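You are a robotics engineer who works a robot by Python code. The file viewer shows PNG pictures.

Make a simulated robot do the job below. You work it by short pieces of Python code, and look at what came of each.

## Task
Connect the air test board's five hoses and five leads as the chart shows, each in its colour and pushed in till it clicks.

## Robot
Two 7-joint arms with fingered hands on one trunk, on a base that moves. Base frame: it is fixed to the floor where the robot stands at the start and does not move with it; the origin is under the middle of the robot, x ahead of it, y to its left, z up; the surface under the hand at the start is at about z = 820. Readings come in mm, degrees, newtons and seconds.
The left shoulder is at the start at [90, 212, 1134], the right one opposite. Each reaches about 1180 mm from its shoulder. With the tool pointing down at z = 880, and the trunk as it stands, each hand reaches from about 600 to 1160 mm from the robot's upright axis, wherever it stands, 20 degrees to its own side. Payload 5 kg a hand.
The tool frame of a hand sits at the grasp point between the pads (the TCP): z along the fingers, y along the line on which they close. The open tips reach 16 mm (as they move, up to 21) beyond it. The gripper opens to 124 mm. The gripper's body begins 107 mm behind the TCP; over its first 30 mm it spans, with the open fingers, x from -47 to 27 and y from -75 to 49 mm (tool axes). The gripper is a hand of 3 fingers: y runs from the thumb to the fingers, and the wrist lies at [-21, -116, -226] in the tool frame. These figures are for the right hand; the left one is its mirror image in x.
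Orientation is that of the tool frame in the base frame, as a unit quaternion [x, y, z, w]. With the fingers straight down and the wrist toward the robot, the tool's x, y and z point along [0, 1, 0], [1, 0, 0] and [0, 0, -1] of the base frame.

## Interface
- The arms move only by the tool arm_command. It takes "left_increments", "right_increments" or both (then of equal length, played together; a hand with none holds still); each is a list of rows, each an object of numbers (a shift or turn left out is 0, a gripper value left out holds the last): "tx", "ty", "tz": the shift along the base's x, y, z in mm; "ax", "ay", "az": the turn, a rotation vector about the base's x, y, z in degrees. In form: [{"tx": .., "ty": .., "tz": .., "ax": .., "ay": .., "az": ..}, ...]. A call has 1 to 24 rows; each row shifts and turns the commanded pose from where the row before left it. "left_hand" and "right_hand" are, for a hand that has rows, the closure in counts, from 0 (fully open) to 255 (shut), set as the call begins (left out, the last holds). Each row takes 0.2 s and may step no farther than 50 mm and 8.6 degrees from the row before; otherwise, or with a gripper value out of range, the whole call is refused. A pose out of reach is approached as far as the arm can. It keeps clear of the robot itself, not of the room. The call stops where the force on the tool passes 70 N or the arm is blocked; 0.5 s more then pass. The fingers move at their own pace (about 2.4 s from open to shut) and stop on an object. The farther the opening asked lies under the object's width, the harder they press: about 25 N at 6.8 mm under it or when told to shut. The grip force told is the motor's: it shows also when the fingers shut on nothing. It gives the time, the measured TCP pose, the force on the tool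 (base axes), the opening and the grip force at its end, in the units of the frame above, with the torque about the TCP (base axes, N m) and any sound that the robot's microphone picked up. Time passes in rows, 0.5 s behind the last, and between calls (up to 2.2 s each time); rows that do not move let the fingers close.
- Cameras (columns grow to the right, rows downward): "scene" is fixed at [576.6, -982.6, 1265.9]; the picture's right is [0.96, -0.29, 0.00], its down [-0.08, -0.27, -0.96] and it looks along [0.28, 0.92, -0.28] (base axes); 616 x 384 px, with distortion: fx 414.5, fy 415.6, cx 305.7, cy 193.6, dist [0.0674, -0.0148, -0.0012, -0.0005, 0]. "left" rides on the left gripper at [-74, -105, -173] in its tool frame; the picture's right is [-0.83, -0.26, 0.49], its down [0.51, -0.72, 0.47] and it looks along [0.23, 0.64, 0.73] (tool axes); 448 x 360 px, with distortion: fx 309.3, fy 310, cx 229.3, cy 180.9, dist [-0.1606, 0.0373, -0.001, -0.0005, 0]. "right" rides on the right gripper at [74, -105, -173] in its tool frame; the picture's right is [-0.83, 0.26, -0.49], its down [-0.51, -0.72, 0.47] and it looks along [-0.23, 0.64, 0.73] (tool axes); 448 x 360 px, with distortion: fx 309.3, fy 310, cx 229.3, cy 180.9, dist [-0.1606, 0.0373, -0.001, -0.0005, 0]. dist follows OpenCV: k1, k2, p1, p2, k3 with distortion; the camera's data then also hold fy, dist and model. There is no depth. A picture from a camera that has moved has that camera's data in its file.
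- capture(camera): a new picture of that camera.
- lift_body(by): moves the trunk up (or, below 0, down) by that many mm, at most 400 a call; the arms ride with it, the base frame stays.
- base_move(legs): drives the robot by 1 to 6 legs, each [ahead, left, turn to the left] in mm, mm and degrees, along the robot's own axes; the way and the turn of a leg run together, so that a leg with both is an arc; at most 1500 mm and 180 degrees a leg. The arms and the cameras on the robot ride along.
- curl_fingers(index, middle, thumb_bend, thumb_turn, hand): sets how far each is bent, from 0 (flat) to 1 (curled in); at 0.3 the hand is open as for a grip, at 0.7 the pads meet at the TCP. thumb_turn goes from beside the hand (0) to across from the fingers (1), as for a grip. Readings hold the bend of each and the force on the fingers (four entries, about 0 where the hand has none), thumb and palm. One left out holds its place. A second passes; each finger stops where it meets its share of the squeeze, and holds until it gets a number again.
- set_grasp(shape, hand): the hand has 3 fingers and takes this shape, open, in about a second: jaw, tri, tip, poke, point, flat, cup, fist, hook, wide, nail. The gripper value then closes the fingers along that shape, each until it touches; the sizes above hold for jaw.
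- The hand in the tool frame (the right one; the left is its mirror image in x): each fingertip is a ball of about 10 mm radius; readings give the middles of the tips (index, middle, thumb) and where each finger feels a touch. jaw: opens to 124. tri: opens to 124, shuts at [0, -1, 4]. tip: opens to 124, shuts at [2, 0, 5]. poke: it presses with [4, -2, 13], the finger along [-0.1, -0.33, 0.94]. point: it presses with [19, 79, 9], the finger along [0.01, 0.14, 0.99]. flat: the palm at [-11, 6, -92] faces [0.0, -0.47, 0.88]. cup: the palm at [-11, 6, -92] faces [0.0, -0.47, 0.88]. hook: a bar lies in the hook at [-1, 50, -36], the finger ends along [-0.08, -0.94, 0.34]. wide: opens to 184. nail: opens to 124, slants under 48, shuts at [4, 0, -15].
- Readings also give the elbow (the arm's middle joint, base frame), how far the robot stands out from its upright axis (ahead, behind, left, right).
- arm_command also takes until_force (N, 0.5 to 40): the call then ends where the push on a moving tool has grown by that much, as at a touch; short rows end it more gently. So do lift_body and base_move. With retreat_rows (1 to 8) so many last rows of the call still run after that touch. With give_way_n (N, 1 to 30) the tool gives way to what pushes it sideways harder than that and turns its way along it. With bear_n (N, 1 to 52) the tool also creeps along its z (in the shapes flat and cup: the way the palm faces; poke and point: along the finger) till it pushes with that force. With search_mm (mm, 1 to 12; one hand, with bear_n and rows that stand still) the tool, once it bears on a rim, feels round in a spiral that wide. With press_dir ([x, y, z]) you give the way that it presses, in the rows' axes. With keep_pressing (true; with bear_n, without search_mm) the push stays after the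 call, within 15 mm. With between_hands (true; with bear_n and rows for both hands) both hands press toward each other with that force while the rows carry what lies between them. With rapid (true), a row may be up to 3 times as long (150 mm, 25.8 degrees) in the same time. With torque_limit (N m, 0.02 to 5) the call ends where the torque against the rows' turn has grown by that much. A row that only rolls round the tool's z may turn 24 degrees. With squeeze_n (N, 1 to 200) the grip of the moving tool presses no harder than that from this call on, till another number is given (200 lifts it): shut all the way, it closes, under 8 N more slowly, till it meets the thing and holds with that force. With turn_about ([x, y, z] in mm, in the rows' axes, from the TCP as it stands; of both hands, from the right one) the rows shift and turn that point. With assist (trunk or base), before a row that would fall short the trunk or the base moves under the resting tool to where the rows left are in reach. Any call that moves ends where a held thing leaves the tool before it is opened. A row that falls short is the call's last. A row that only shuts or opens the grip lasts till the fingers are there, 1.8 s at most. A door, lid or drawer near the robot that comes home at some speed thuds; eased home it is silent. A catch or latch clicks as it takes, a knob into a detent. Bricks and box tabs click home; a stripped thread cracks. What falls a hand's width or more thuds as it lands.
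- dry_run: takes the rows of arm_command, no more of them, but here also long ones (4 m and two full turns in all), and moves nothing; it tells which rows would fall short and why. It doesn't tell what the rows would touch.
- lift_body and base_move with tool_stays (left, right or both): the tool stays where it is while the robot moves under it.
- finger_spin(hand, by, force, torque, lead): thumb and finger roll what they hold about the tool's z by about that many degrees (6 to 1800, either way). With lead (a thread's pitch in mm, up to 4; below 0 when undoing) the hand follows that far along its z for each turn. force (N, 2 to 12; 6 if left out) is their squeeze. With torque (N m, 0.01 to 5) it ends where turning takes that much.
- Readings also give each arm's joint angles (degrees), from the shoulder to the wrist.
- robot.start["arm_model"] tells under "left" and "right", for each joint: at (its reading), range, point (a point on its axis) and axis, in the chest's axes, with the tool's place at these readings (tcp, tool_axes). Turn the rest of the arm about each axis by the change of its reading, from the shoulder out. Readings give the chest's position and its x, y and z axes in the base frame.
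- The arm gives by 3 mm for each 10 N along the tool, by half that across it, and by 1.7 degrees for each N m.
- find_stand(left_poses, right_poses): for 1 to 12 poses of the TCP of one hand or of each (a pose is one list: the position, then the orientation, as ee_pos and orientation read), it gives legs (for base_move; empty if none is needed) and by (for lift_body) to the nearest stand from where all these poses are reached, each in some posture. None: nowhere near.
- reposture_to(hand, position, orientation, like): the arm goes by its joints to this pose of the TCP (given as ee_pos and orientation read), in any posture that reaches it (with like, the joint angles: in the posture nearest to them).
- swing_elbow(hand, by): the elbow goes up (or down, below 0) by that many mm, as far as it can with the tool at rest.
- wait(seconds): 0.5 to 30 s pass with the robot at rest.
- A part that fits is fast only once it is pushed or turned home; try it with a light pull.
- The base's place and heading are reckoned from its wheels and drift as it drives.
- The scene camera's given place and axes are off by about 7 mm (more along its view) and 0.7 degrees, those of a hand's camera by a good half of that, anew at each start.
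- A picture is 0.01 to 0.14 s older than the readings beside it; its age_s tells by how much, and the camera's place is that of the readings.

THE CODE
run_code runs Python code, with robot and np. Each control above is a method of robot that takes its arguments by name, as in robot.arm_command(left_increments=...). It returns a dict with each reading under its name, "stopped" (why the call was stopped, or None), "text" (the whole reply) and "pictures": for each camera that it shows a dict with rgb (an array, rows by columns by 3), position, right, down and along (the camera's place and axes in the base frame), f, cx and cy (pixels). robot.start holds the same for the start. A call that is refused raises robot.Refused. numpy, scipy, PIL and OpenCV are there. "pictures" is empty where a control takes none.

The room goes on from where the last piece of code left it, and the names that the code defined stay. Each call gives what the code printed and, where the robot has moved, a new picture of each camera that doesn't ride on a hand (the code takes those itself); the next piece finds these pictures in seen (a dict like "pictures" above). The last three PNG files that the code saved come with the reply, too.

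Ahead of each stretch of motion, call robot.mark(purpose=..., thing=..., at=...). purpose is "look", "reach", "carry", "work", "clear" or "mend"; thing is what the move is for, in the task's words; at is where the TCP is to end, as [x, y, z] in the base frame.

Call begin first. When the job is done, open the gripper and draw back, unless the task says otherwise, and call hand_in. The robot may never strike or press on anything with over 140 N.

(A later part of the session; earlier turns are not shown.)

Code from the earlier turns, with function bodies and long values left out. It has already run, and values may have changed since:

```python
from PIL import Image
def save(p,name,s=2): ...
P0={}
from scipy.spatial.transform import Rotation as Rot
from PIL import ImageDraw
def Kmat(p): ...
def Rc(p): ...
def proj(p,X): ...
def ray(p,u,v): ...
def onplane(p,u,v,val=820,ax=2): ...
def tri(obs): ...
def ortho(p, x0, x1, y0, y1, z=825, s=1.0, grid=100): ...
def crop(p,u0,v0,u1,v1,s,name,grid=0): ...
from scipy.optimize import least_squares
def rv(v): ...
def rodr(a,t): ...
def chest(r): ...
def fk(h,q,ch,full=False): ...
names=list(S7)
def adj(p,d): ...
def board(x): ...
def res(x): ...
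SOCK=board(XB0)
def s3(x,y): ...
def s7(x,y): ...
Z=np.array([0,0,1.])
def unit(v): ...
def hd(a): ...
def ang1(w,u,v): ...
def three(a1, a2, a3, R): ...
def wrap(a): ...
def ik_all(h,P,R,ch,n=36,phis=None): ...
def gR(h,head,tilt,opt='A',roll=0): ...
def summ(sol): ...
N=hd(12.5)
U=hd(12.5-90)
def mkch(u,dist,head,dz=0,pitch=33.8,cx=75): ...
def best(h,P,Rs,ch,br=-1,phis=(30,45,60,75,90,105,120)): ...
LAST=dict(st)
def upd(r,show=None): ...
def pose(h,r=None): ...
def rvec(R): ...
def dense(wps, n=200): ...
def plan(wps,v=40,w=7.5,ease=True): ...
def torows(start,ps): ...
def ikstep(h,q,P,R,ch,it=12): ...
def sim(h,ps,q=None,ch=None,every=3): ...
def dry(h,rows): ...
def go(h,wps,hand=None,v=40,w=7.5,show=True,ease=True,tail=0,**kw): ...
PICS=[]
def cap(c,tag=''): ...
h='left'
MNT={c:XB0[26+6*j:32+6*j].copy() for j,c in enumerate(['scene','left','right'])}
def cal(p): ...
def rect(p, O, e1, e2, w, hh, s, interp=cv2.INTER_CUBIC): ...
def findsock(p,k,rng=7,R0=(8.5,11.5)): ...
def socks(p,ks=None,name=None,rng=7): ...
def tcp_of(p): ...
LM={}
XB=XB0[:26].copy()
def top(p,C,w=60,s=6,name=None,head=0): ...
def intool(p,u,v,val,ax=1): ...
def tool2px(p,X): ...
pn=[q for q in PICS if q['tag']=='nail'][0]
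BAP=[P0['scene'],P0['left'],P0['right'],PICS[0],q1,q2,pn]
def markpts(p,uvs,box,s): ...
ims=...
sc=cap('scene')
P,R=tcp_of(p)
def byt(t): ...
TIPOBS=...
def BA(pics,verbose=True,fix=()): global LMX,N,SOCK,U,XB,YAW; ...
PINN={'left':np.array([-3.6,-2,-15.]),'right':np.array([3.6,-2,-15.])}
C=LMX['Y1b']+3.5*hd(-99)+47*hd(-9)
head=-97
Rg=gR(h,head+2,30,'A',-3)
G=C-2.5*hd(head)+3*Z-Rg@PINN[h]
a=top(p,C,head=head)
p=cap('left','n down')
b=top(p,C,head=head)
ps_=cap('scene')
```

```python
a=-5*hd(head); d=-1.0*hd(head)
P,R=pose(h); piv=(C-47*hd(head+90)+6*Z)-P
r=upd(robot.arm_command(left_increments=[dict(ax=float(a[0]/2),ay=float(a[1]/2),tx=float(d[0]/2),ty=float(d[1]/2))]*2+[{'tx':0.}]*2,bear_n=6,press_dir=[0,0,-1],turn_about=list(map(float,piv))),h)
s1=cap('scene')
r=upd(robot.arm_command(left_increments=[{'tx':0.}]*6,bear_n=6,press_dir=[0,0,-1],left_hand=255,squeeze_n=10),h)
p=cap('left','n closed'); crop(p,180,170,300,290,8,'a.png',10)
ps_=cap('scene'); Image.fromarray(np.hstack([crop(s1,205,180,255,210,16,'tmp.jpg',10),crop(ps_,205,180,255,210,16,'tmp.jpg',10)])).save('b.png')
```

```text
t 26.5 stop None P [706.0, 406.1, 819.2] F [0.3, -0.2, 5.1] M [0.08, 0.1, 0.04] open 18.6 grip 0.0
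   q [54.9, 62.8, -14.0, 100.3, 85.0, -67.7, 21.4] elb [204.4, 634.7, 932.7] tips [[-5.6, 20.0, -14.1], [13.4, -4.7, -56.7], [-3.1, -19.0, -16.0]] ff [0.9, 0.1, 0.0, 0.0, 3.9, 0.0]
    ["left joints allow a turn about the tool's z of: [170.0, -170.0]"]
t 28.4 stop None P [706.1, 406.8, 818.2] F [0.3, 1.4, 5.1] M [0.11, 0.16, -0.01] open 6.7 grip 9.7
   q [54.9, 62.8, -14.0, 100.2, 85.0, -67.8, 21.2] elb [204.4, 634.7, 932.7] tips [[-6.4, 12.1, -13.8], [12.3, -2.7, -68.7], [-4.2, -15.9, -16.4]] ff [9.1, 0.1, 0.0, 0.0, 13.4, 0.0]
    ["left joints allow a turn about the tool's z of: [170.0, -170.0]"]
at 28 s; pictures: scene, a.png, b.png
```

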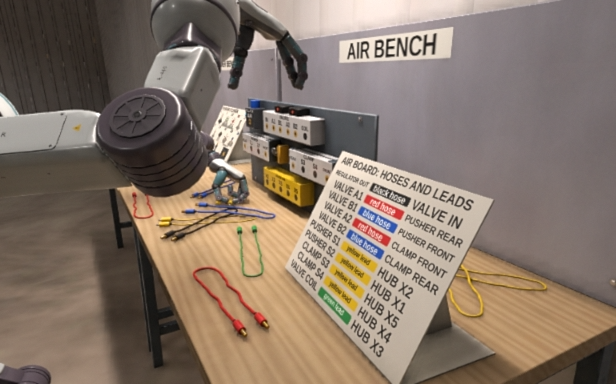

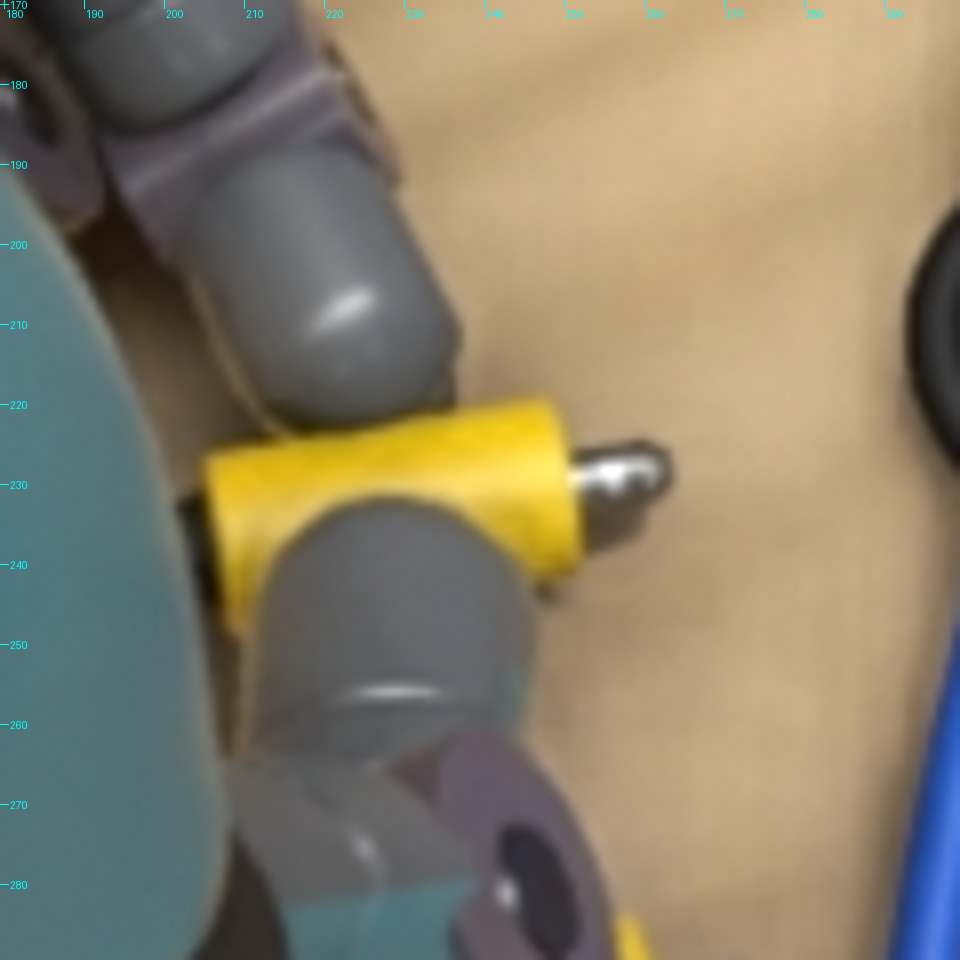

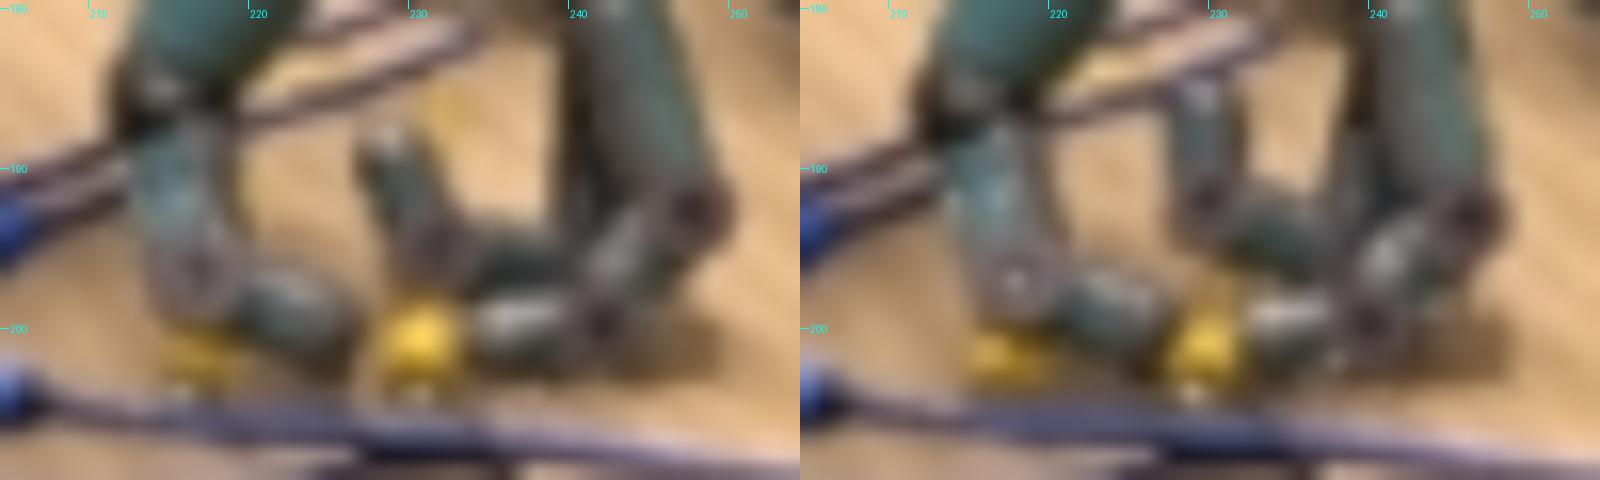

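```python
robot.mark(purpose='carry',thing='yellow lead',at=list(map(float,SOCK['X1']-20*N)))
r=upd(robot.arm_command(left_increments=[{'tz':5.},{'tz':7.},{'tx':0.}]),h)
p=cap('left','n lifted'); a=crop(p,190,190,280,280,8,'tmp.jpg',10)
r=upd(robot.arm_command(left_increments=[{'tz':1.}]*5+[{'tx':0.}],squeeze_n=20),h)
p=cap('left','n lifted2'); b=crop(p,190,190,280,280,8,'tmp.jpg',10)
Image.fromarray(np.hstack([a,b])).save('a.png')
ps_=cap('scene'); crop(ps_,205,175,255,210,16,'b.png',10)
```

```text
t 29.3 stop None P [706.7, 406.4, 827.5] F [0.2, 0.3, -0.1] M [-0.01, 0.0, -0.01] open 5.4 grip 4.6
   q [55.3, 63.1, -13.7, 100.7, 85.3, -68.2, 21.8] elb [205.3, 634.6, 936.6] tips [[-6.2, 11.9, -13.6], [12.7, -3.2, -69.9], [-3.3, -15.9, -15.8]] ff [4.5, 0.0, 0.0, 0.1, 4.3, 0.0]
    ["left joints allow a turn about the tool's z of: [170.0, -170.0]"]
t 30.6 stop None P [706.5, 406.2, 832.2] F [-0.3, 0.3, -0.1] M [0.01, 0.01, -0.01] open 5.0 grip 9.4
   q [55.6, 63.2, -13.6, 100.8, 85.4, -68.5, 22.0] elb [208.1, 635.5, 937.8] tips [[-6.2, 11.9, -13.6], [12.8, -3.0, -70.5], [-3.3, -15.9, -15.8]] ff [9.6, 0.0, 0.0, 0.0, 9.2, 0.0]
    ["left joints allow a turn about the tool's z of: [170.0, -170.0]"]
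at 31 s; pictures: scene, a.png, b.png
```

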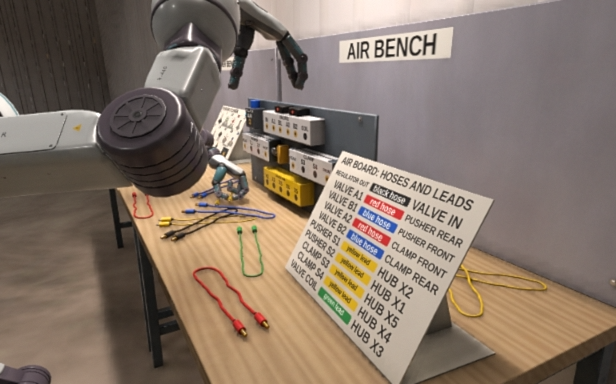

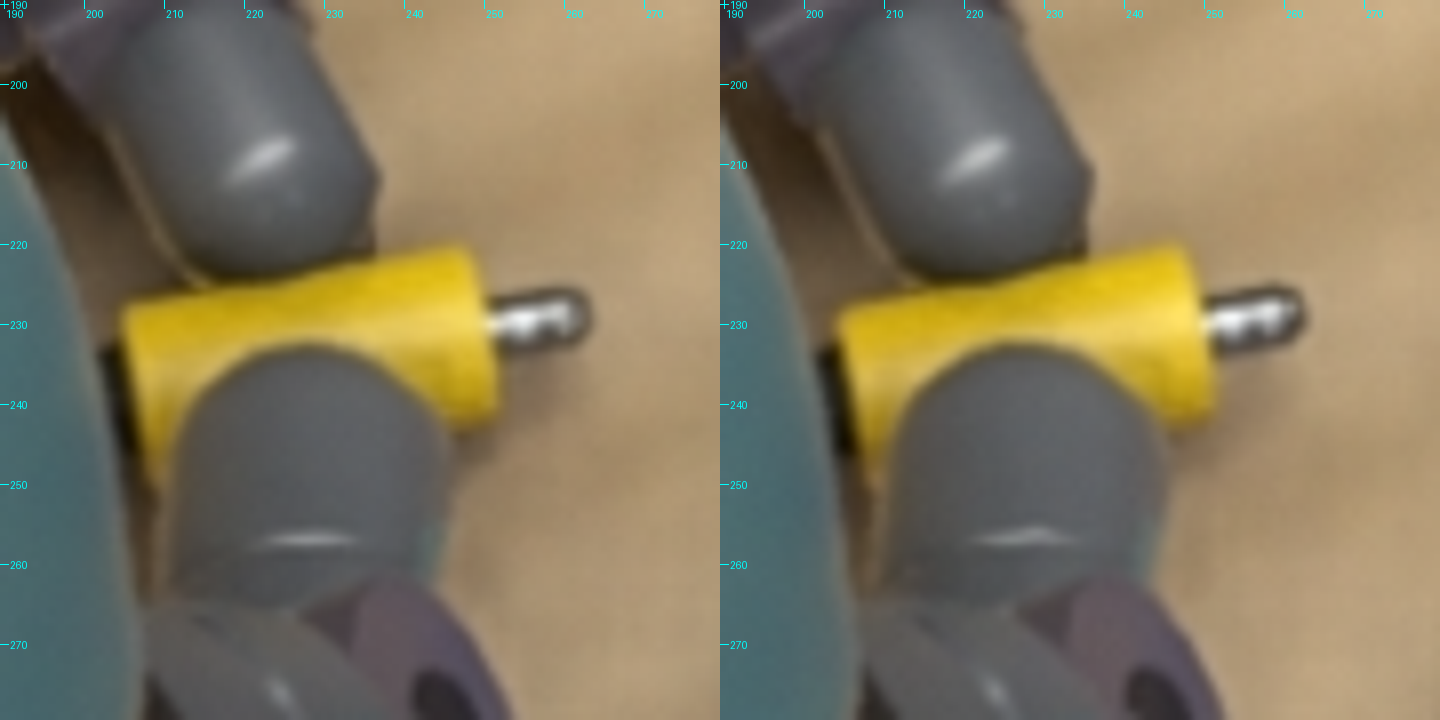

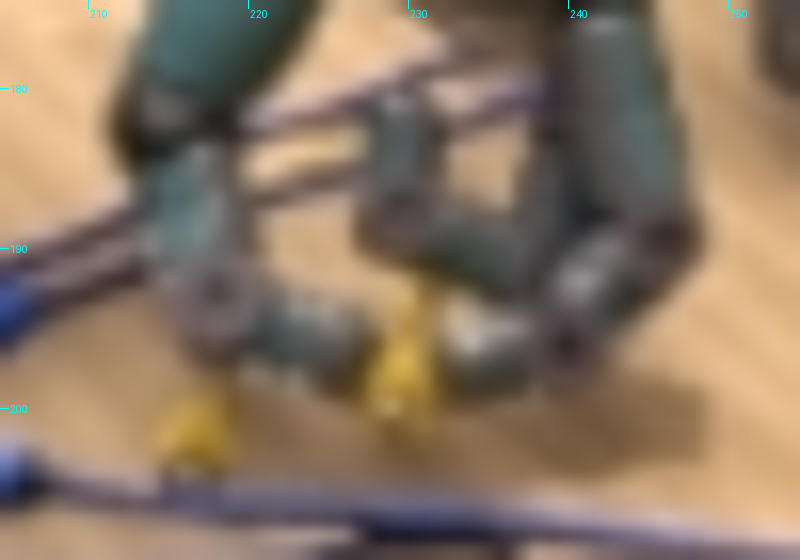

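```python
ZP=830.
pc_=byt('n closed'); Pt,Rt=tcp_of(pc_)
def w2t(p,X): P,R=tcp_of(p); return R.T@(X-P)
def cpx(x,y,box,s): return (box[0]+(x+.5)/s-.5,box[1]+(y+.5)/s-.5)
top(pc_,C,w=30,s=12,head=head,name='a.png')
def HS(h):
    s=[((-6,12,-14),9),((-7,34,-21),10),((-10,55,-45),11),((-10,35,-92),15),((14,40,-35),10),((13,5,-48),10),((16,30,-92),14),((-3,-16,-16),10.5),((-2,-39,-24),12),((0,-52,-62),15),((0,-40,-100),24)]
    s+=[((x,y,-122),15) for x in(-14,32) for y in(-60,-15,34)]+[((-74,-105,-173),28),((10,-60,-160),45),((21,-116,-226),65)]
    X=np.array([a for a,b in s],float); r_=np.array([b for a,b in s],float)
    if h=='right': X[:,0]*=-1
    return X,r_
HSN=['itip','iDIP','iPIP','iMCP','mPIP','mDIP','mMCP','ttip','tIP','tMP','tbase']+['body']*6+['cam','neck','wrist']
def bco(X):
    X=np.atleast_2d(X)-SOCK['X3']*[1,1,0]; return np.c_[X@U,X@N,X[:,2]]
def insR(h,a,roll):
    # tool rotation that lays the plug axis a (tool frame) along N, closing line level at roll 0 (camera above)
    a=unit(a); up=np.array([0,0,-1.]); y=np.array([0,1.,0]); y=unit(y-a*(a@y)); up=np.cross(a,y); up*=np.sign(up@[0,0,-1.])
    T=np.c_[a,np.cross(up,a),up]; W=np.c_[N,np.cross(Z,N),Z]
    return rodr(N,np.radians(roll))@W@T.T
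```

```text
at 31 s; pictures: a.png
```

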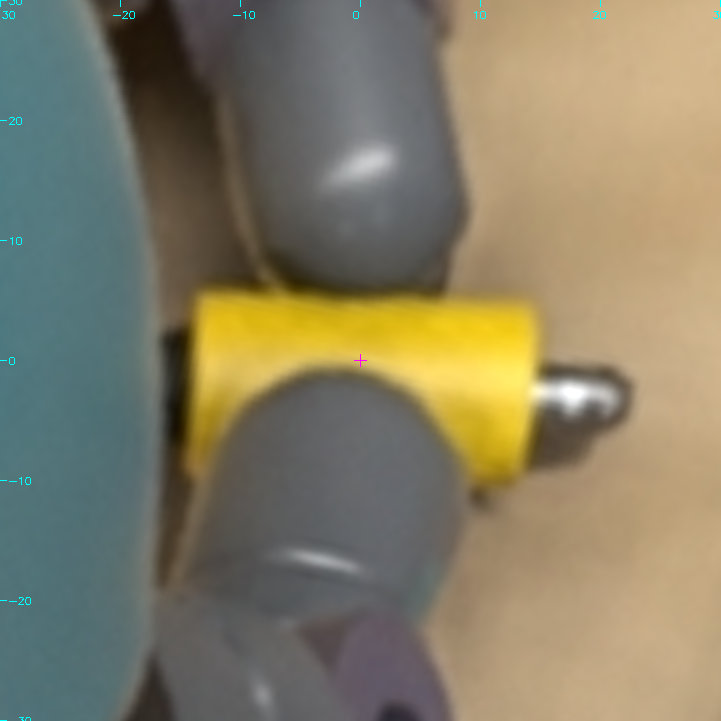

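```python
tipT=w2t(pc_,C+22.7*hd(head)-3.2*hd(head+90)); aT=Rt.T@hd(head-2.3); print(tipT,aT,np.degrees(np.arcsin(aT[2])))
def clear(h,P,R):
    X,r_=HS(h); B=bco(P+X@R.T); return B,r_
for roll in(0,-15,-30):
    R=insR(h,aT,roll); P=SOCK['X1']+8*N-R@tipT
    B,r_=clear(h,P,R); print('roll',roll,'gap',{n:round(-b[1]-rr) for n,b,rr in zip(HSN,B,r_) if -b[1]-rr<25},'minz',round((B[:,2]-r_).min()),'cam',B[-3].round(0))
    for s_ in ik_all(h,P,R,chest(LAST),phis=[45,60,75,90,105]):
        if s_[1][1]<110: print('  ',s_[0],s_[1].round(0),round(s_[2]),s_[3].round(0))
R=insR(h,aT,0); P=SOCK['X1']-25*N-R@tipT
P0_,R0_=pose(h)
ps=plan([pose(h),(P0_+50*Z,R0_),(P,R)]); sim(h,ps); dry(h,torows(pose(h),ps))
```

```text
[-25.22111454  -5.76388757  -0.42516273] [-0.8578166  -0.07222603  0.50885565] 30.58763547665805
roll 0 gap {'itip': 8, 'iDIP': 11, 'iPIP': 21, 'ttip': 8, 'tIP': 10, 'cam': 3} minz 874 cam [  -7.  -31. 1056.]
   75 [  98.   51.  -64.   98.   29. -113.  147.] 2 [ 388.  564. 1006.]
   75 [  98.   51.  -64.   98. -151.  113.  -33.] 2 [ 388.  564. 1006.]
   90 [ 116.   54.  -88.   98.   42. -106.  157.] 9 [ 397.  576. 1089.]
   90 [ 116.   54.  -88.   98. -138.  106.  -23.] 9 [ 397.  576. 1089.]
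   105 [ 133.   52. -113.   98.   53.  -98.  165.] 7 [ 409.  567. 1172.]
   105 [ 133.   52. -113.   98. -127.   98.  -15.] 17 [ 409.  567. 1172.]
roll -15 gap {'itip': 8, 'iDIP': 11, 'iPIP': 21, 'ttip': 8, 'tIP': 10, 'cam': 3} minz 871 cam [ -56.  -31. 1076.]
   60 [  84.   49.  -40.   99.   30. -111.  142.] 4 [363. 555. 940.]
   60 [  84.   49.  -40.   99. -150.  111.  -38.] 4 [363. 555. 940.]
   75 [  98.   56.  -61.   99.   42. -104.  152.] 11 [ 363.  588. 1019.]
   75 [  98.   56.  -61.   99. -138.  104.  -28.] 11 [ 363.  588. 1019.]
   90 [118.  59. -88.  99.  53. -95. 161.] 11 [ 368.  601. 1103.]
   90 [ 118.   59.  -88.   99. -127.   95.  -19.] 20 [ 368.  601. 1103.]
   105 [ 138.   56. -115.   99.   62.  -85.  167.] 5 [ 377.  591. 1187.]
   105 [ 138.   56. -115.   99. -118.   85.  -13.] 30 [ 377.  591. 1187.]
roll -30 gap {'itip': 8, 'iDIP': 11, 'iPIP': 21, 'ttip': 8, 'tIP': 10, 'cam': 3} minz 860 cam [-108.  -31. 1084.]
   45 [  74.   43.  -20.   99.   32. -109.  138.] 6 [347. 526. 879.]
   45 [  74.   43.  -20.   99. -148.  109.  -42.] 6 [347. 526. 879.]
   60 [  82.   52.  -36.   99.   44. -102.  147.] 13 [337. 577. 946.]
   60 [  82.   52.  -36.   99. -136.  102.  -33.] 13 [337. 577. 946.]
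   75 [ 96.  60. -58.  99.  54. -93. 155.] 17 [ 333.  610. 1025.]
   75 [  96.   60.  -58.   99. -126.   93.  -25.] 22 [ 333.  610. 1025.]
   90 [118.  63. -88.  99.  63. -83. 161.] 11 [ 335.  622. 1109.]
   90 [ 118.   63.  -88.   99. -117.   83.  -19.] 32 [ 335.  622. 1109.]
   105 [ 141.   61. -118.   99.   71.  -72.  166.] 6 [ 344.  613. 1194.]
   105 [ 141.   61. -118.   99. -109.   72.  -14.] 29 [ 344.  613. 1194.]
0 [706. 406. 853.] [ 57.  64. -13. 101.  86. -70.  23.] m 43 elb [209. 636. 945.] wr [ 629.  545. 1052.]
3 [719. 410. 880.] [ 56.  67. -13. 108.  75. -67.  44.] m 36 elb [196. 647. 964.] wr [ 604.  519. 1080.]
6 [737. 416. 878.] [ 56.  66. -14. 114.  55. -70.  72.] m 30 elb [197. 644. 958.] wr [ 587.  470. 1076.]
9 [754. 421. 875.] [ 60.  60. -18. 117.  37. -84.  94.] m 27 elb [228. 621. 927.] wr [ 591.  412. 1071.]
12 [771. 427. 873.] [  66.   53.  -24.  115.   22. -101.  110.] m 14 elb [280. 581. 895.] wr [ 620.  354. 1064.]
15 [789. 432. 870.] [  73.   44.  -30.  109.    9. -116.  122.] m -1 elb [337. 532. 876.] wr [ 671.  304. 1056.]
17 [797. 435. 869.] [  76.   40.  -31.  104.    4. -122.  127.] m -7 elb [364. 506. 872.] wr [ 703.  286. 1052.]
dry: every row is in reach
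left fingertips at the last pose, as now bent (base frame): [[792.0, 446.0, 885.0], [753.0, 419.0, 924.0], [797.0, 419.0, 885.0]]
at 31 s; pictures: scene
```

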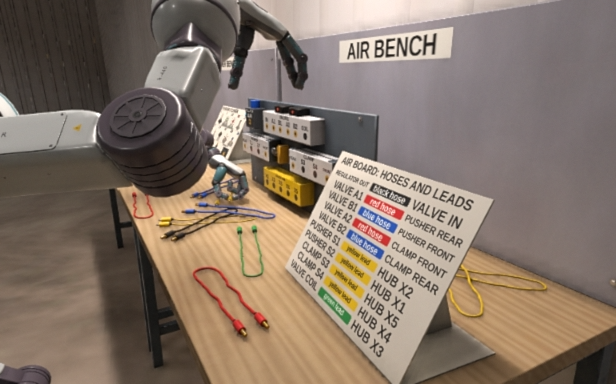

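```python
sc=cal(P0['scene'])
uv=proj(sc,[P0['left']['position'],P0['right']['position']]); print(uv,[ (np.array(P0[c]['position'])-sc['position'])@sc['along']/414.5 for c in('left','right')])
Image.fromarray(markpts(P0['scene'],uv,(100,0,260,100),10)).save('a.png')
```

```text
[[140.3534062   31.89065365]
 [209.24458069  -1.61915781]] [np.float64(3.1540887868466974), np.float64(2.211999746272032)]
at 31 s; pictures: a.png
```

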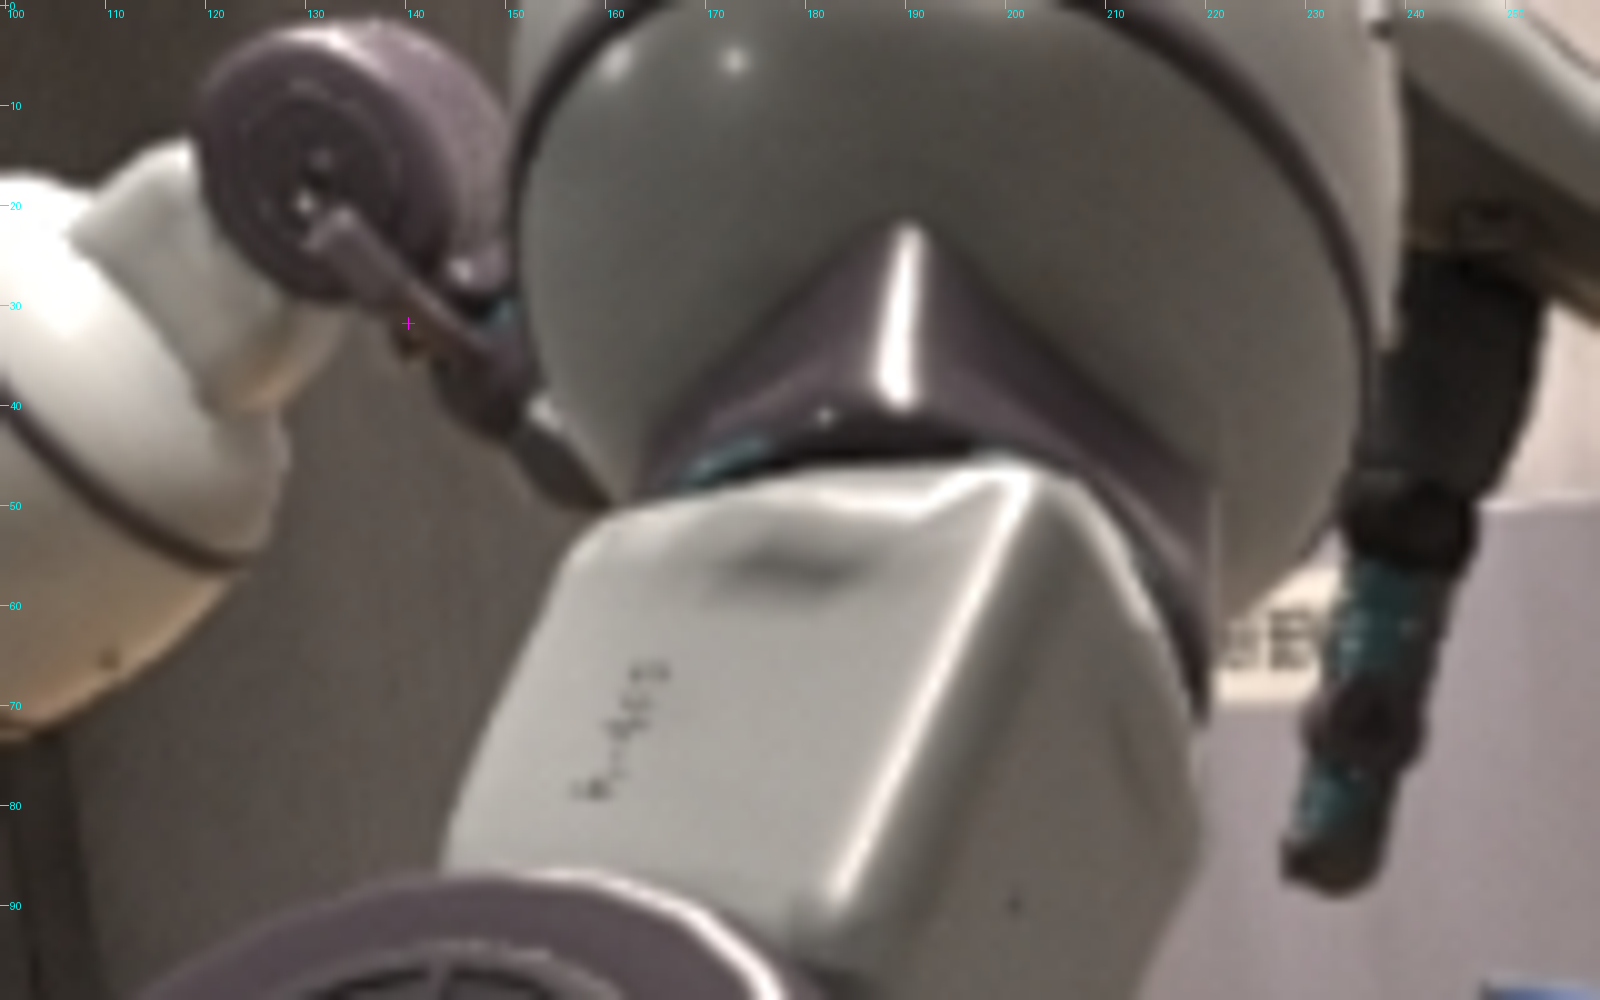

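```python
def armsph(h,q,ch):
    P,R,pts,axs=fk(h,q,ch,True); X,r_=HS(h); r_=r_.copy(); r_[-3]=20; r_[-1]=55
    S,E,W=pts[1],pts[3],pts[5]; fa=axs[4]*np.sign(axs[4]@(W-E))
    Xa=[S+(E-S)*t for t in(.4,.6,.8)]+[E]+[W-fa*t for t in(290,220,135,60)]; ra=[60,55,55,92,55,55,78,50]
    return np.r_[P+X@R.T,Xa],np.r_[r_,ra],HSN+['up1','up2','up3','elbow','fa1','fa2','ball','fa3']
ZT=823.5
def boxd(B,lo,hi):
    d=np.maximum(np.array(lo)-B,B-np.array(hi)); return np.linalg.norm(np.maximum(d,0),axis=1)+np.minimum(d.max(1),0)
CHART=np.array([[772,-126,830],[920,-101,1089],[830,-525,830],[978,-500,1089]],float)
def envd(X):
    B=bco(X)
    D={'table':boxd(B,[-1800,-452,780],[905,420,ZT]),'board':boxd(B,[-380,0,ZT],[430,70,1162]),'wall':boxd(B,[-3000,290,0],[3000,400,1520])}
    e1=unit(CHART[2]-CHART[0]); e2=CHART[1]-CHART[0]; L2=np.linalg.norm(e2); e2=unit(e2); e3=np.cross(e1,e2)
    D['chart']=boxd((X-CHART[0])@np.c_[e1,e2,e3],[0,0,-5],[405,L2,5])
    D['chart2']=boxd(B,[-900,-120,ZT],[-600,80,1100])
    return D
def check(h,qs,ch=None,lim=25,other=True):
    ch=ch or chest(LAST); worst={}
    o='left' if h=='right' else 'right'; Xo,ro,no=armsph(o,LAST[o+'_joint angles'],ch)
    for i,q in enumerate(qs):
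        X,r_,nm=armsph(h,q,ch); D=envd(X)
        if other: D['otherarm']=(np.linalg.norm(X[:,None]-Xo[None],axis=2)-ro[None]).min(1)
        for k,d in D.items():
            for j in np.where(d-r_<lim)[0]:
                key=(k,nm[j])
                if key not in worst or d[j]-r_[j]<worst[key][0]: worst[key]=(int(round(d[j]-r_[j])),i)
    return worst
def pick_q(h,P,R,ph,br,ch=None):
    s=[s for s in ik_all(h,P,R,ch or chest(LAST),phis=[ph]) if np.sign(s[1][5])==br]
    s.sort(key=lambda s:s[1][1]); return s[0][1] if s else None
def jpath(h,q0,q1,n=12,show=True,pt=None):
    qs=[np.array(q0)+(np.array(q1)-q0)*t for t in np.linspace(0,1,n+1)]
    if show:
        o=[]
        for q in qs:
            P,R=fk(h,q,chest(LAST)); o.append((P+R@PINN[h]).round().astype(int).tolist())
        print('pinch path',o)
    return qs
R=insR(h,aT,-25); P=SOCK['X1']-20*N-R@tipT
q1=pick_q(h,P,R,78,-1); print(q1.round(0))
P0_,R0_=pose(h); q0=ikstep(h,LAST['left_joint angles'],P0_+60*Z,R0_,chest(LAST))
qs=jpath(h,q0,q1); print(check(h,qs))
qq=sim(h,[(P+t*N,R) for t in(0,14,28)],q1,every=1); print(check(h,qq))
print(bco(np.array([[1274,-140,820],[583,-438,820],[304,784,820],[1285,-496,820]])))
```

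```text
[ 98.  62. -62. 104.  52. -96. 158.]
pinch path [[707, 411, 907], [713, 401, 900], [720, 392, 893], [727, 386, 887], [736, 382, 881], [744, 380, 876], [753, 381, 872], [762, 384, 869], [771, 390, 867], [779, 398, 867], [787, 408, 870], [793, 420, 875], [798, 433, 883]]
{('table', 'iDIP'): (21, 8), ('table', 'mPIP'): (23, 8)}
0 [803. 430. 868.] [ 98.  62. -62. 104.  52. -96. 158.] m 14 elb [ 327.  617. 1037.] wr [ 690.  368. 1087.]
1 [817. 433. 868.] [ 99.  61. -63. 102.  52. -96. 157.] m 15 elb [ 335.  612. 1036.] wr [ 703.  371. 1087.]
2 [831. 436. 868.] [ 99.  59. -63.  99.  51. -95. 156.] m 16 elb [ 343.  606. 1035.] wr [ 717.  374. 1087.]
{('board', 'itip'): (8, 2), ('board', 'iDIP'): (11, 2), ('board', 'ttip'): (8, 2), ('board', 'tIP'): (10, 2), ('board', 'cam'): (11, 2), ('board', 'iPIP'): (21, 2)}
[[ 551.70021481  292.05811931  820.        ]
 [ 690.71550347 -447.50915249  820.        ]
 [-562.72369857 -451.40360888  820.        ]
 [ 901.42886884  224.62764732  820.        ]]
at 31 s; pictures: none, as the robot has not moved
```

```python
def repos(h,P,R,q,show=True):
    return upd(robot.reposture_to(hand=h,position=list(map(float,P)),orientation=list(map(float,Rot.from_matrix(R).as_quat())),like=list(map(float,q))),h if show else None)
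robot.mark(purpose='carry',thing='yellow lead to HUB X1',at=list(map(float,P+28*N)))
r=go(h,[(P0_+60*Z,R0_)],v=25)
if not r['stopped'] and r['left_grip_force']>3:
    r=repos(h,P,R,q1)
p=cap('left','X1 pre'); save(p,'left.png',3); crop(p,190,190,300,280,9,'a.png',10)
ps_=cap('scene'); crop(ps_,200,130,310,225,10,'b.png',10)
```

```text
t 31.9 stop None P [706.5, 406.7, 891.6] F [1.1, 0.8, -0.2] M [-0.04, 0.03, 0.05] open 5.0 grip 9.2
   q [60.5, 64.4, -13.1, 101.9, 87.2, -73.2, 24.8] elb [219.7, 643.1, 958.1] tips [[-6.2, 11.9, -13.6], [12.8, -3.0, -70.5], [-3.3, -15.9, -15.8]] ff [9.8, 0.0, 0.1, 0.1, 9.3, 0.0]
    ["left joints allow a turn about the tool's z of: [120.0, -180.0]"]
t 35.7 stop None P [803.1, 429.6, 868.3] F [-0.1, -1.0, 0.7] M [-0.01, -0.01, -0.04] open 4.2 grip 9.2
   q [94.4, 60.5, -57.4, 104.3, 50.2, -98.4, 156.8] elb [327.9, 613.0, 1020.5] tips [[-6.1, 12.1, -12.8], [13.0, -2.7, -71.8], [-2.2, -14.9, -15.8]] ff [12.6, 0.0, 0.0, 0.0, 10.8, 0.0]
at 37 s; pictures: scene, left.png, a.png, b.png
```

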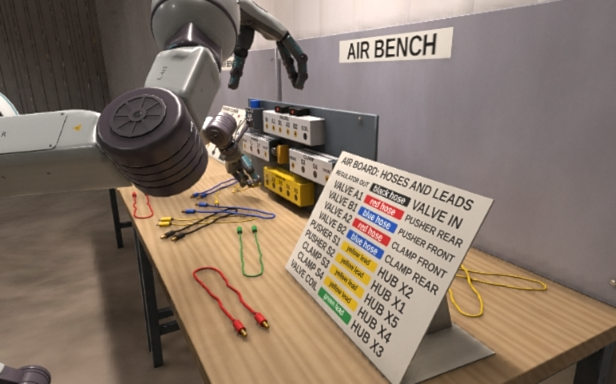

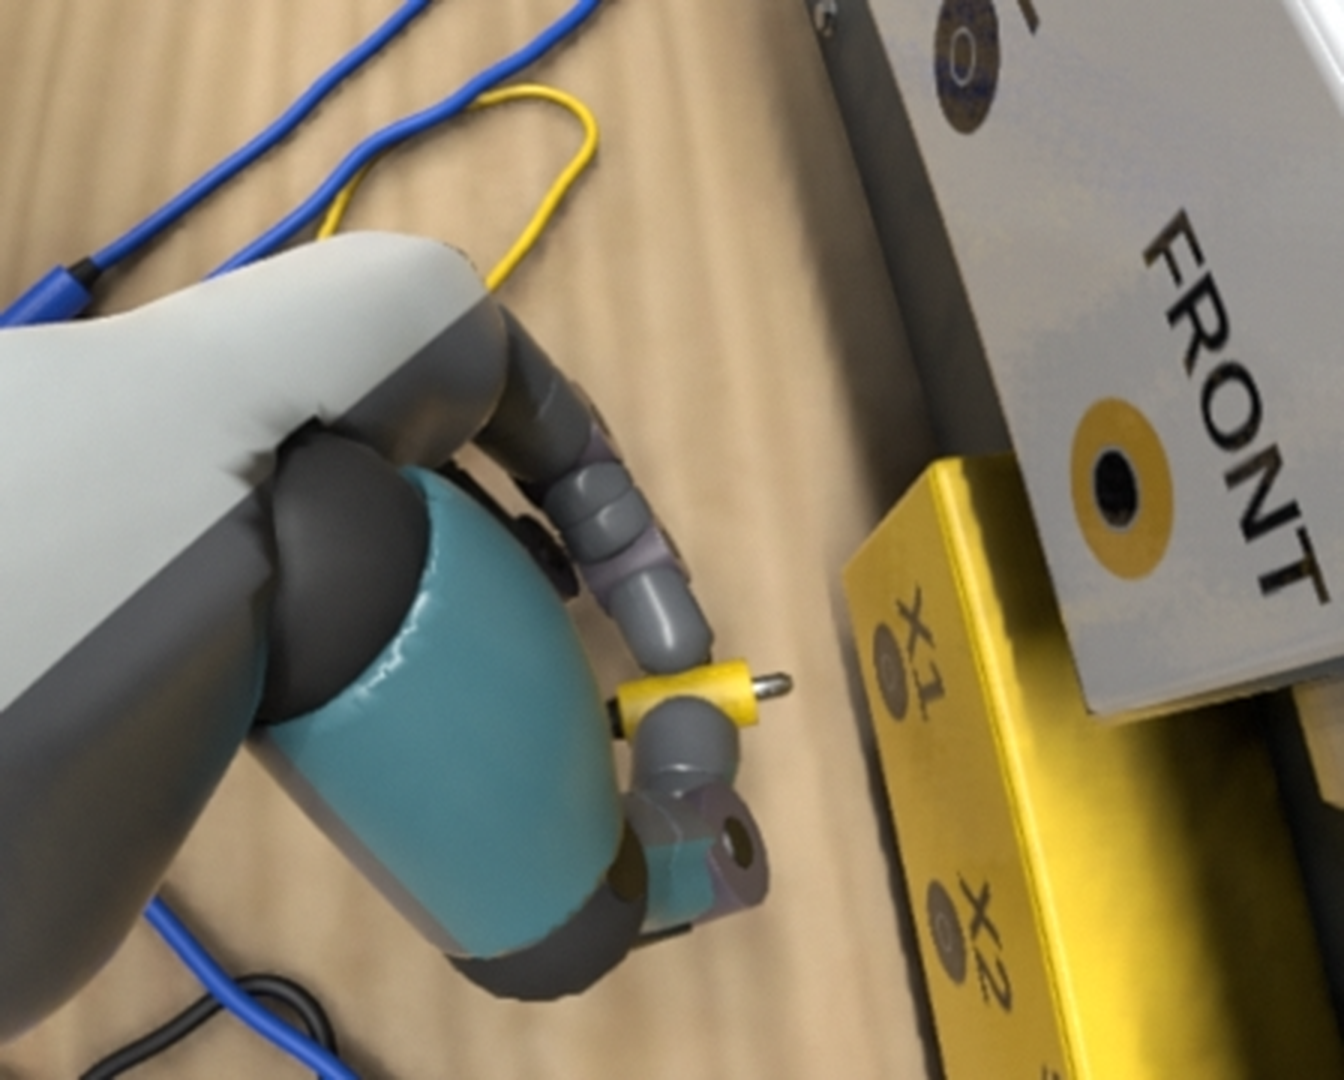

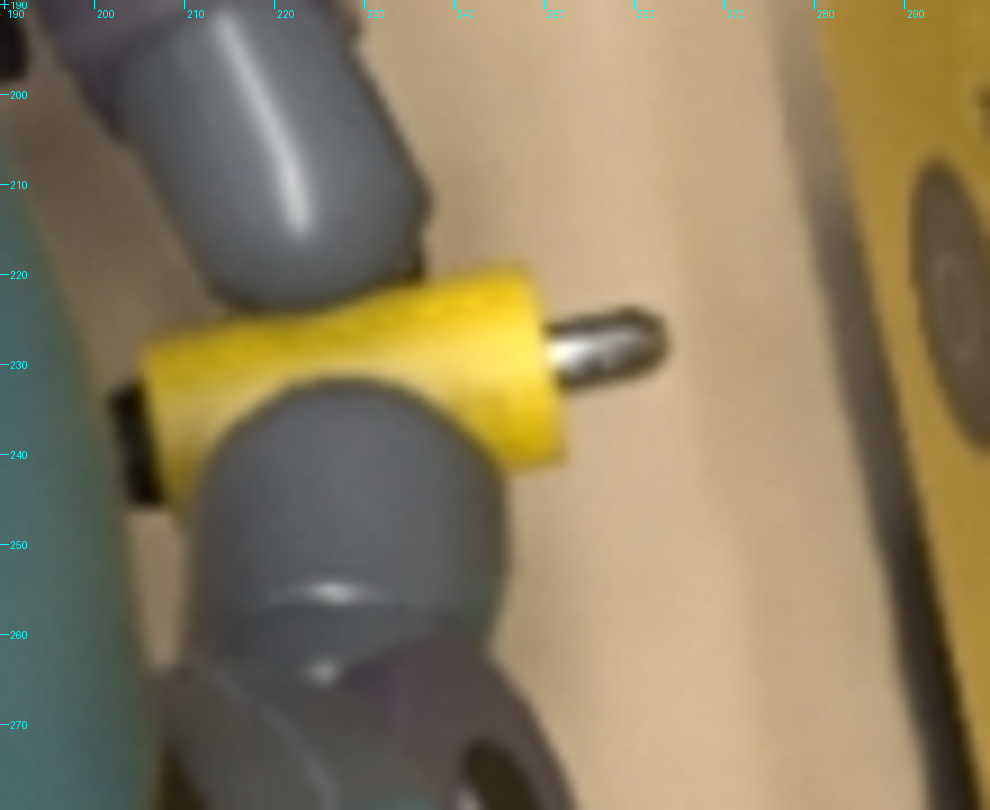

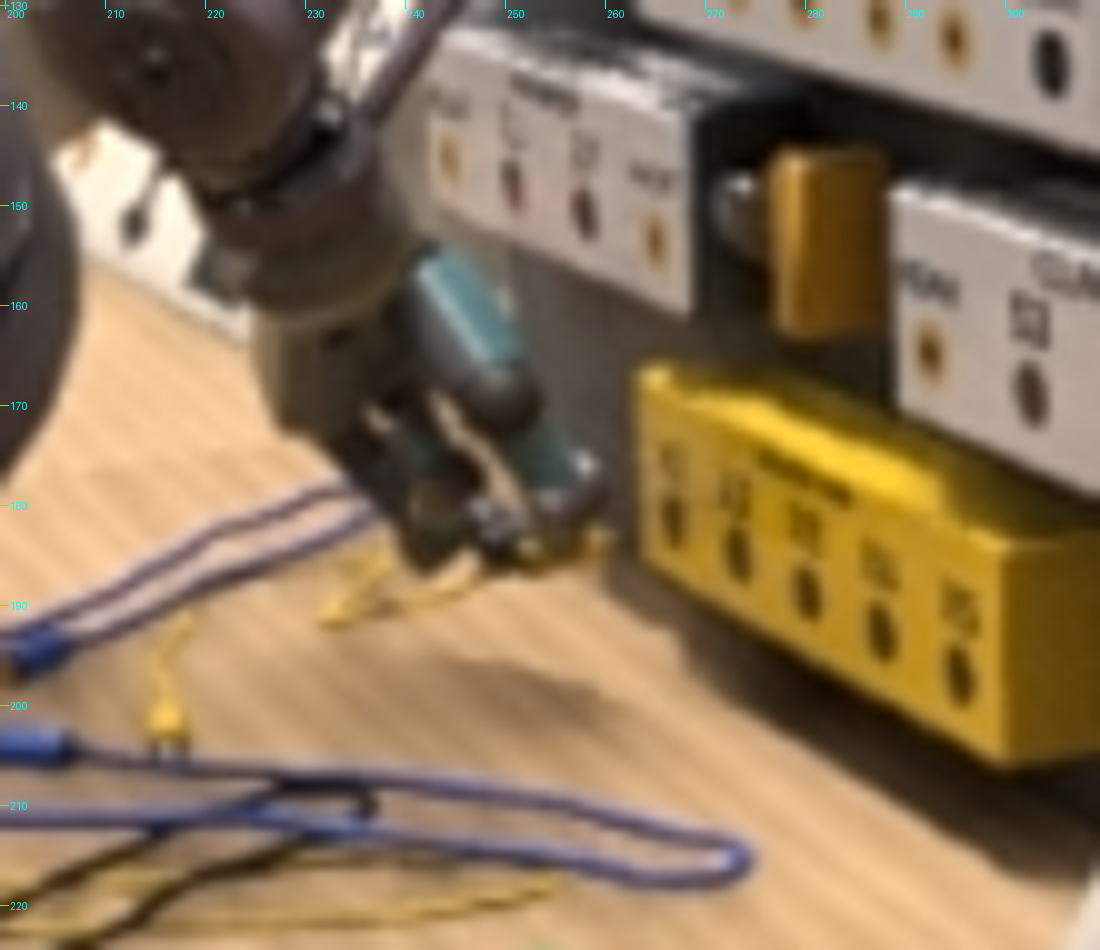

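```python
px=byt('X1 pre'); print(list(socks(px,['PF','S2','X1','X2'],name='a.png',rng=6)))
BAP.append(px); BA(BAP)
P,R=tcp_of(px)
C=LMX['Y1b']+3.5*hd(-99)+47*hd(-9)
print('tip px pred',tool2px(px,tipT),'tip board',bco(P+R@tipT),'sock',bco(SOCK['X1']),'axis',(R@aT)@np.c_[U,N,Z])
uv=proj(cal(ps_),[P+R@tipT,P+R@(tipT-8*aT),P+R@(tipT-36*aT),SOCK['X1']])
Image.fromarray(markpts(ps_,uv,(240,170,280,200),24)).save('b.png')
```

```text
['PF', 'X1', 'X2']
cost 21.3 n 229 board [ 868.48  334.21   12.68  882.11  981.85 1081.54] sd [0.6  0.57 0.13 1.04 0.96 0.9 ]
{'OUT': -249.4, 'IN': -94.9, 'A1': -40.2, 'B1': 9.8, 'A2': 63.3, 'B2': 114.6, 'COIL': 174.4, 'PR': -314.4, 'S1': -249.4, 'S2': -179.5, 'PF': -114.9, 'CR': 94.6, 'S3': 159.6, 'S4': 229.5, 'CF': 294.1, 'X1': -109.8, 'X2': -54.8, 'X3': 0.0, 'X4': 54.9, 'X5': 109.7}
[[-3.97  3.44 -1.12 -0.04  0.63 -0.41]
 [-2.86  3.57  6.27  0.36  0.25 -0.12]
 [-0.27  1.57 -2.37 -0.    0.02  0.42]]
sd [[3.39 2.74 4.21 0.12 0.14 0.17]
 [0.49 0.58 0.9  0.08 0.09 0.11]
 [1.45 1.54 1.96 0.15 0.16 0.15]]
pic [[-0.    0.   -0.   -0.    0.   -0.  ]
 [ 0.07  0.19 -0.09  0.03 -0.03  0.  ]
 [-0.01  0.08 -0.04 -0.    0.    0.04]
 [-0.16 -0.46 -0.57  0.01  0.04 -0.03]
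 [-0.08 -0.82  0.21 -0.06  0.02 -0.02]
 [ 0.22  0.18  0.16  0.03 -0.05 -0.01]
 [-0.12  0.22 -0.03  0.02  0.03  0.06]
 [-0.13  0.3   0.42 -0.02  0.02 -0.02]]
{'Y1b': [661.4, 418.9, 830.9], 'Ga': [743.3, 136.0, 828.7]}
tips [[0.9, 1.0], [0.7, -1.1], [-0.1, 0.8], [-1.0, 1.4], [0.5, 1.5]]
tip px pred [[264.34239035 227.66460699]] tip board [[-110.80559407  -20.9321359   882.52044436]] sock [[-1.09829887e+02 -6.39488462e-14  8.82107475e+02]] axis [-2.73240741e-03  9.99995874e-01  8.86393473e-04]
at 37 s; pictures: a.png, b.png
```

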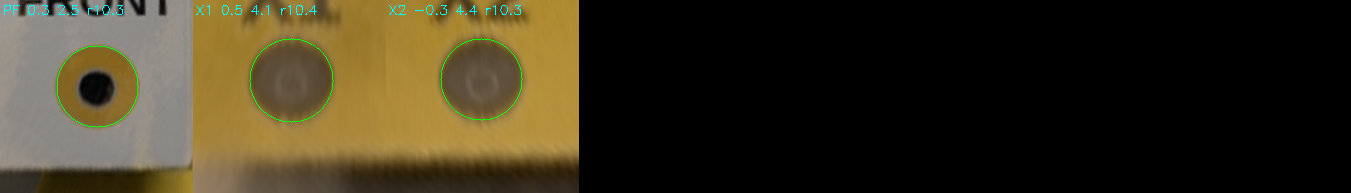

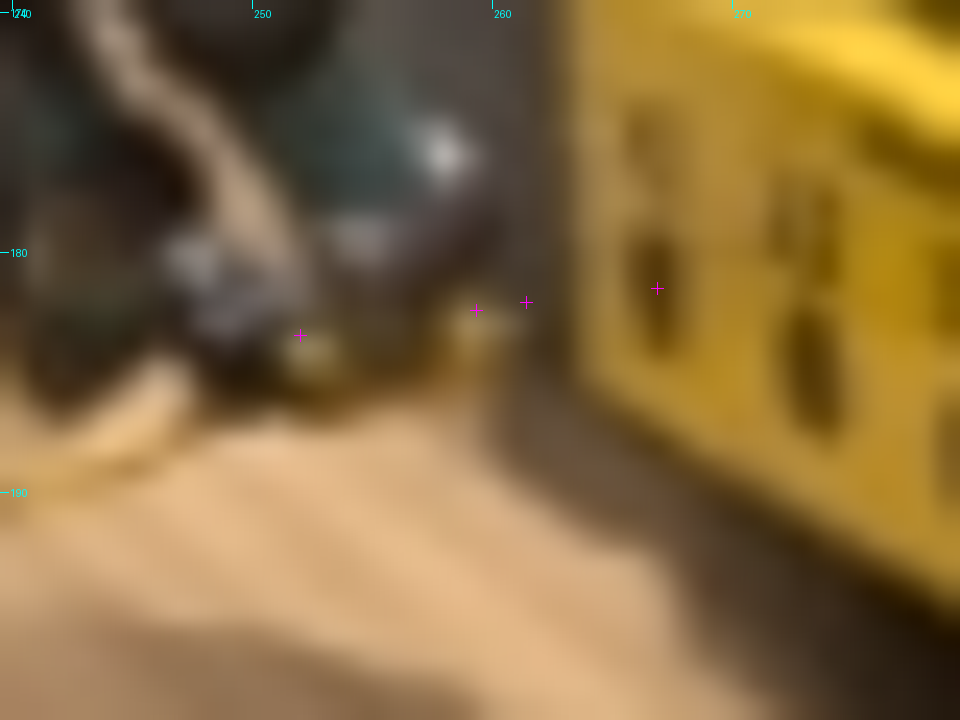

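```python
a=crop(px,0,70,50,120,14,'tmp.jpg',5); b=crop(P0['left'],330,260,380,310,14,'tmp.jpg',5)
Image.fromarray(np.hstack([a,b])).save('a.png')
a=crop(px,60,310,120,360,12,'tmp.jpg',5); b=crop(pn,310,190,370,240,12,'tmp.jpg',5)
Image.fromarray(np.hstack([a,b])).save('b.png')
```

```text
at 37 s; pictures: a.png, b.png
```

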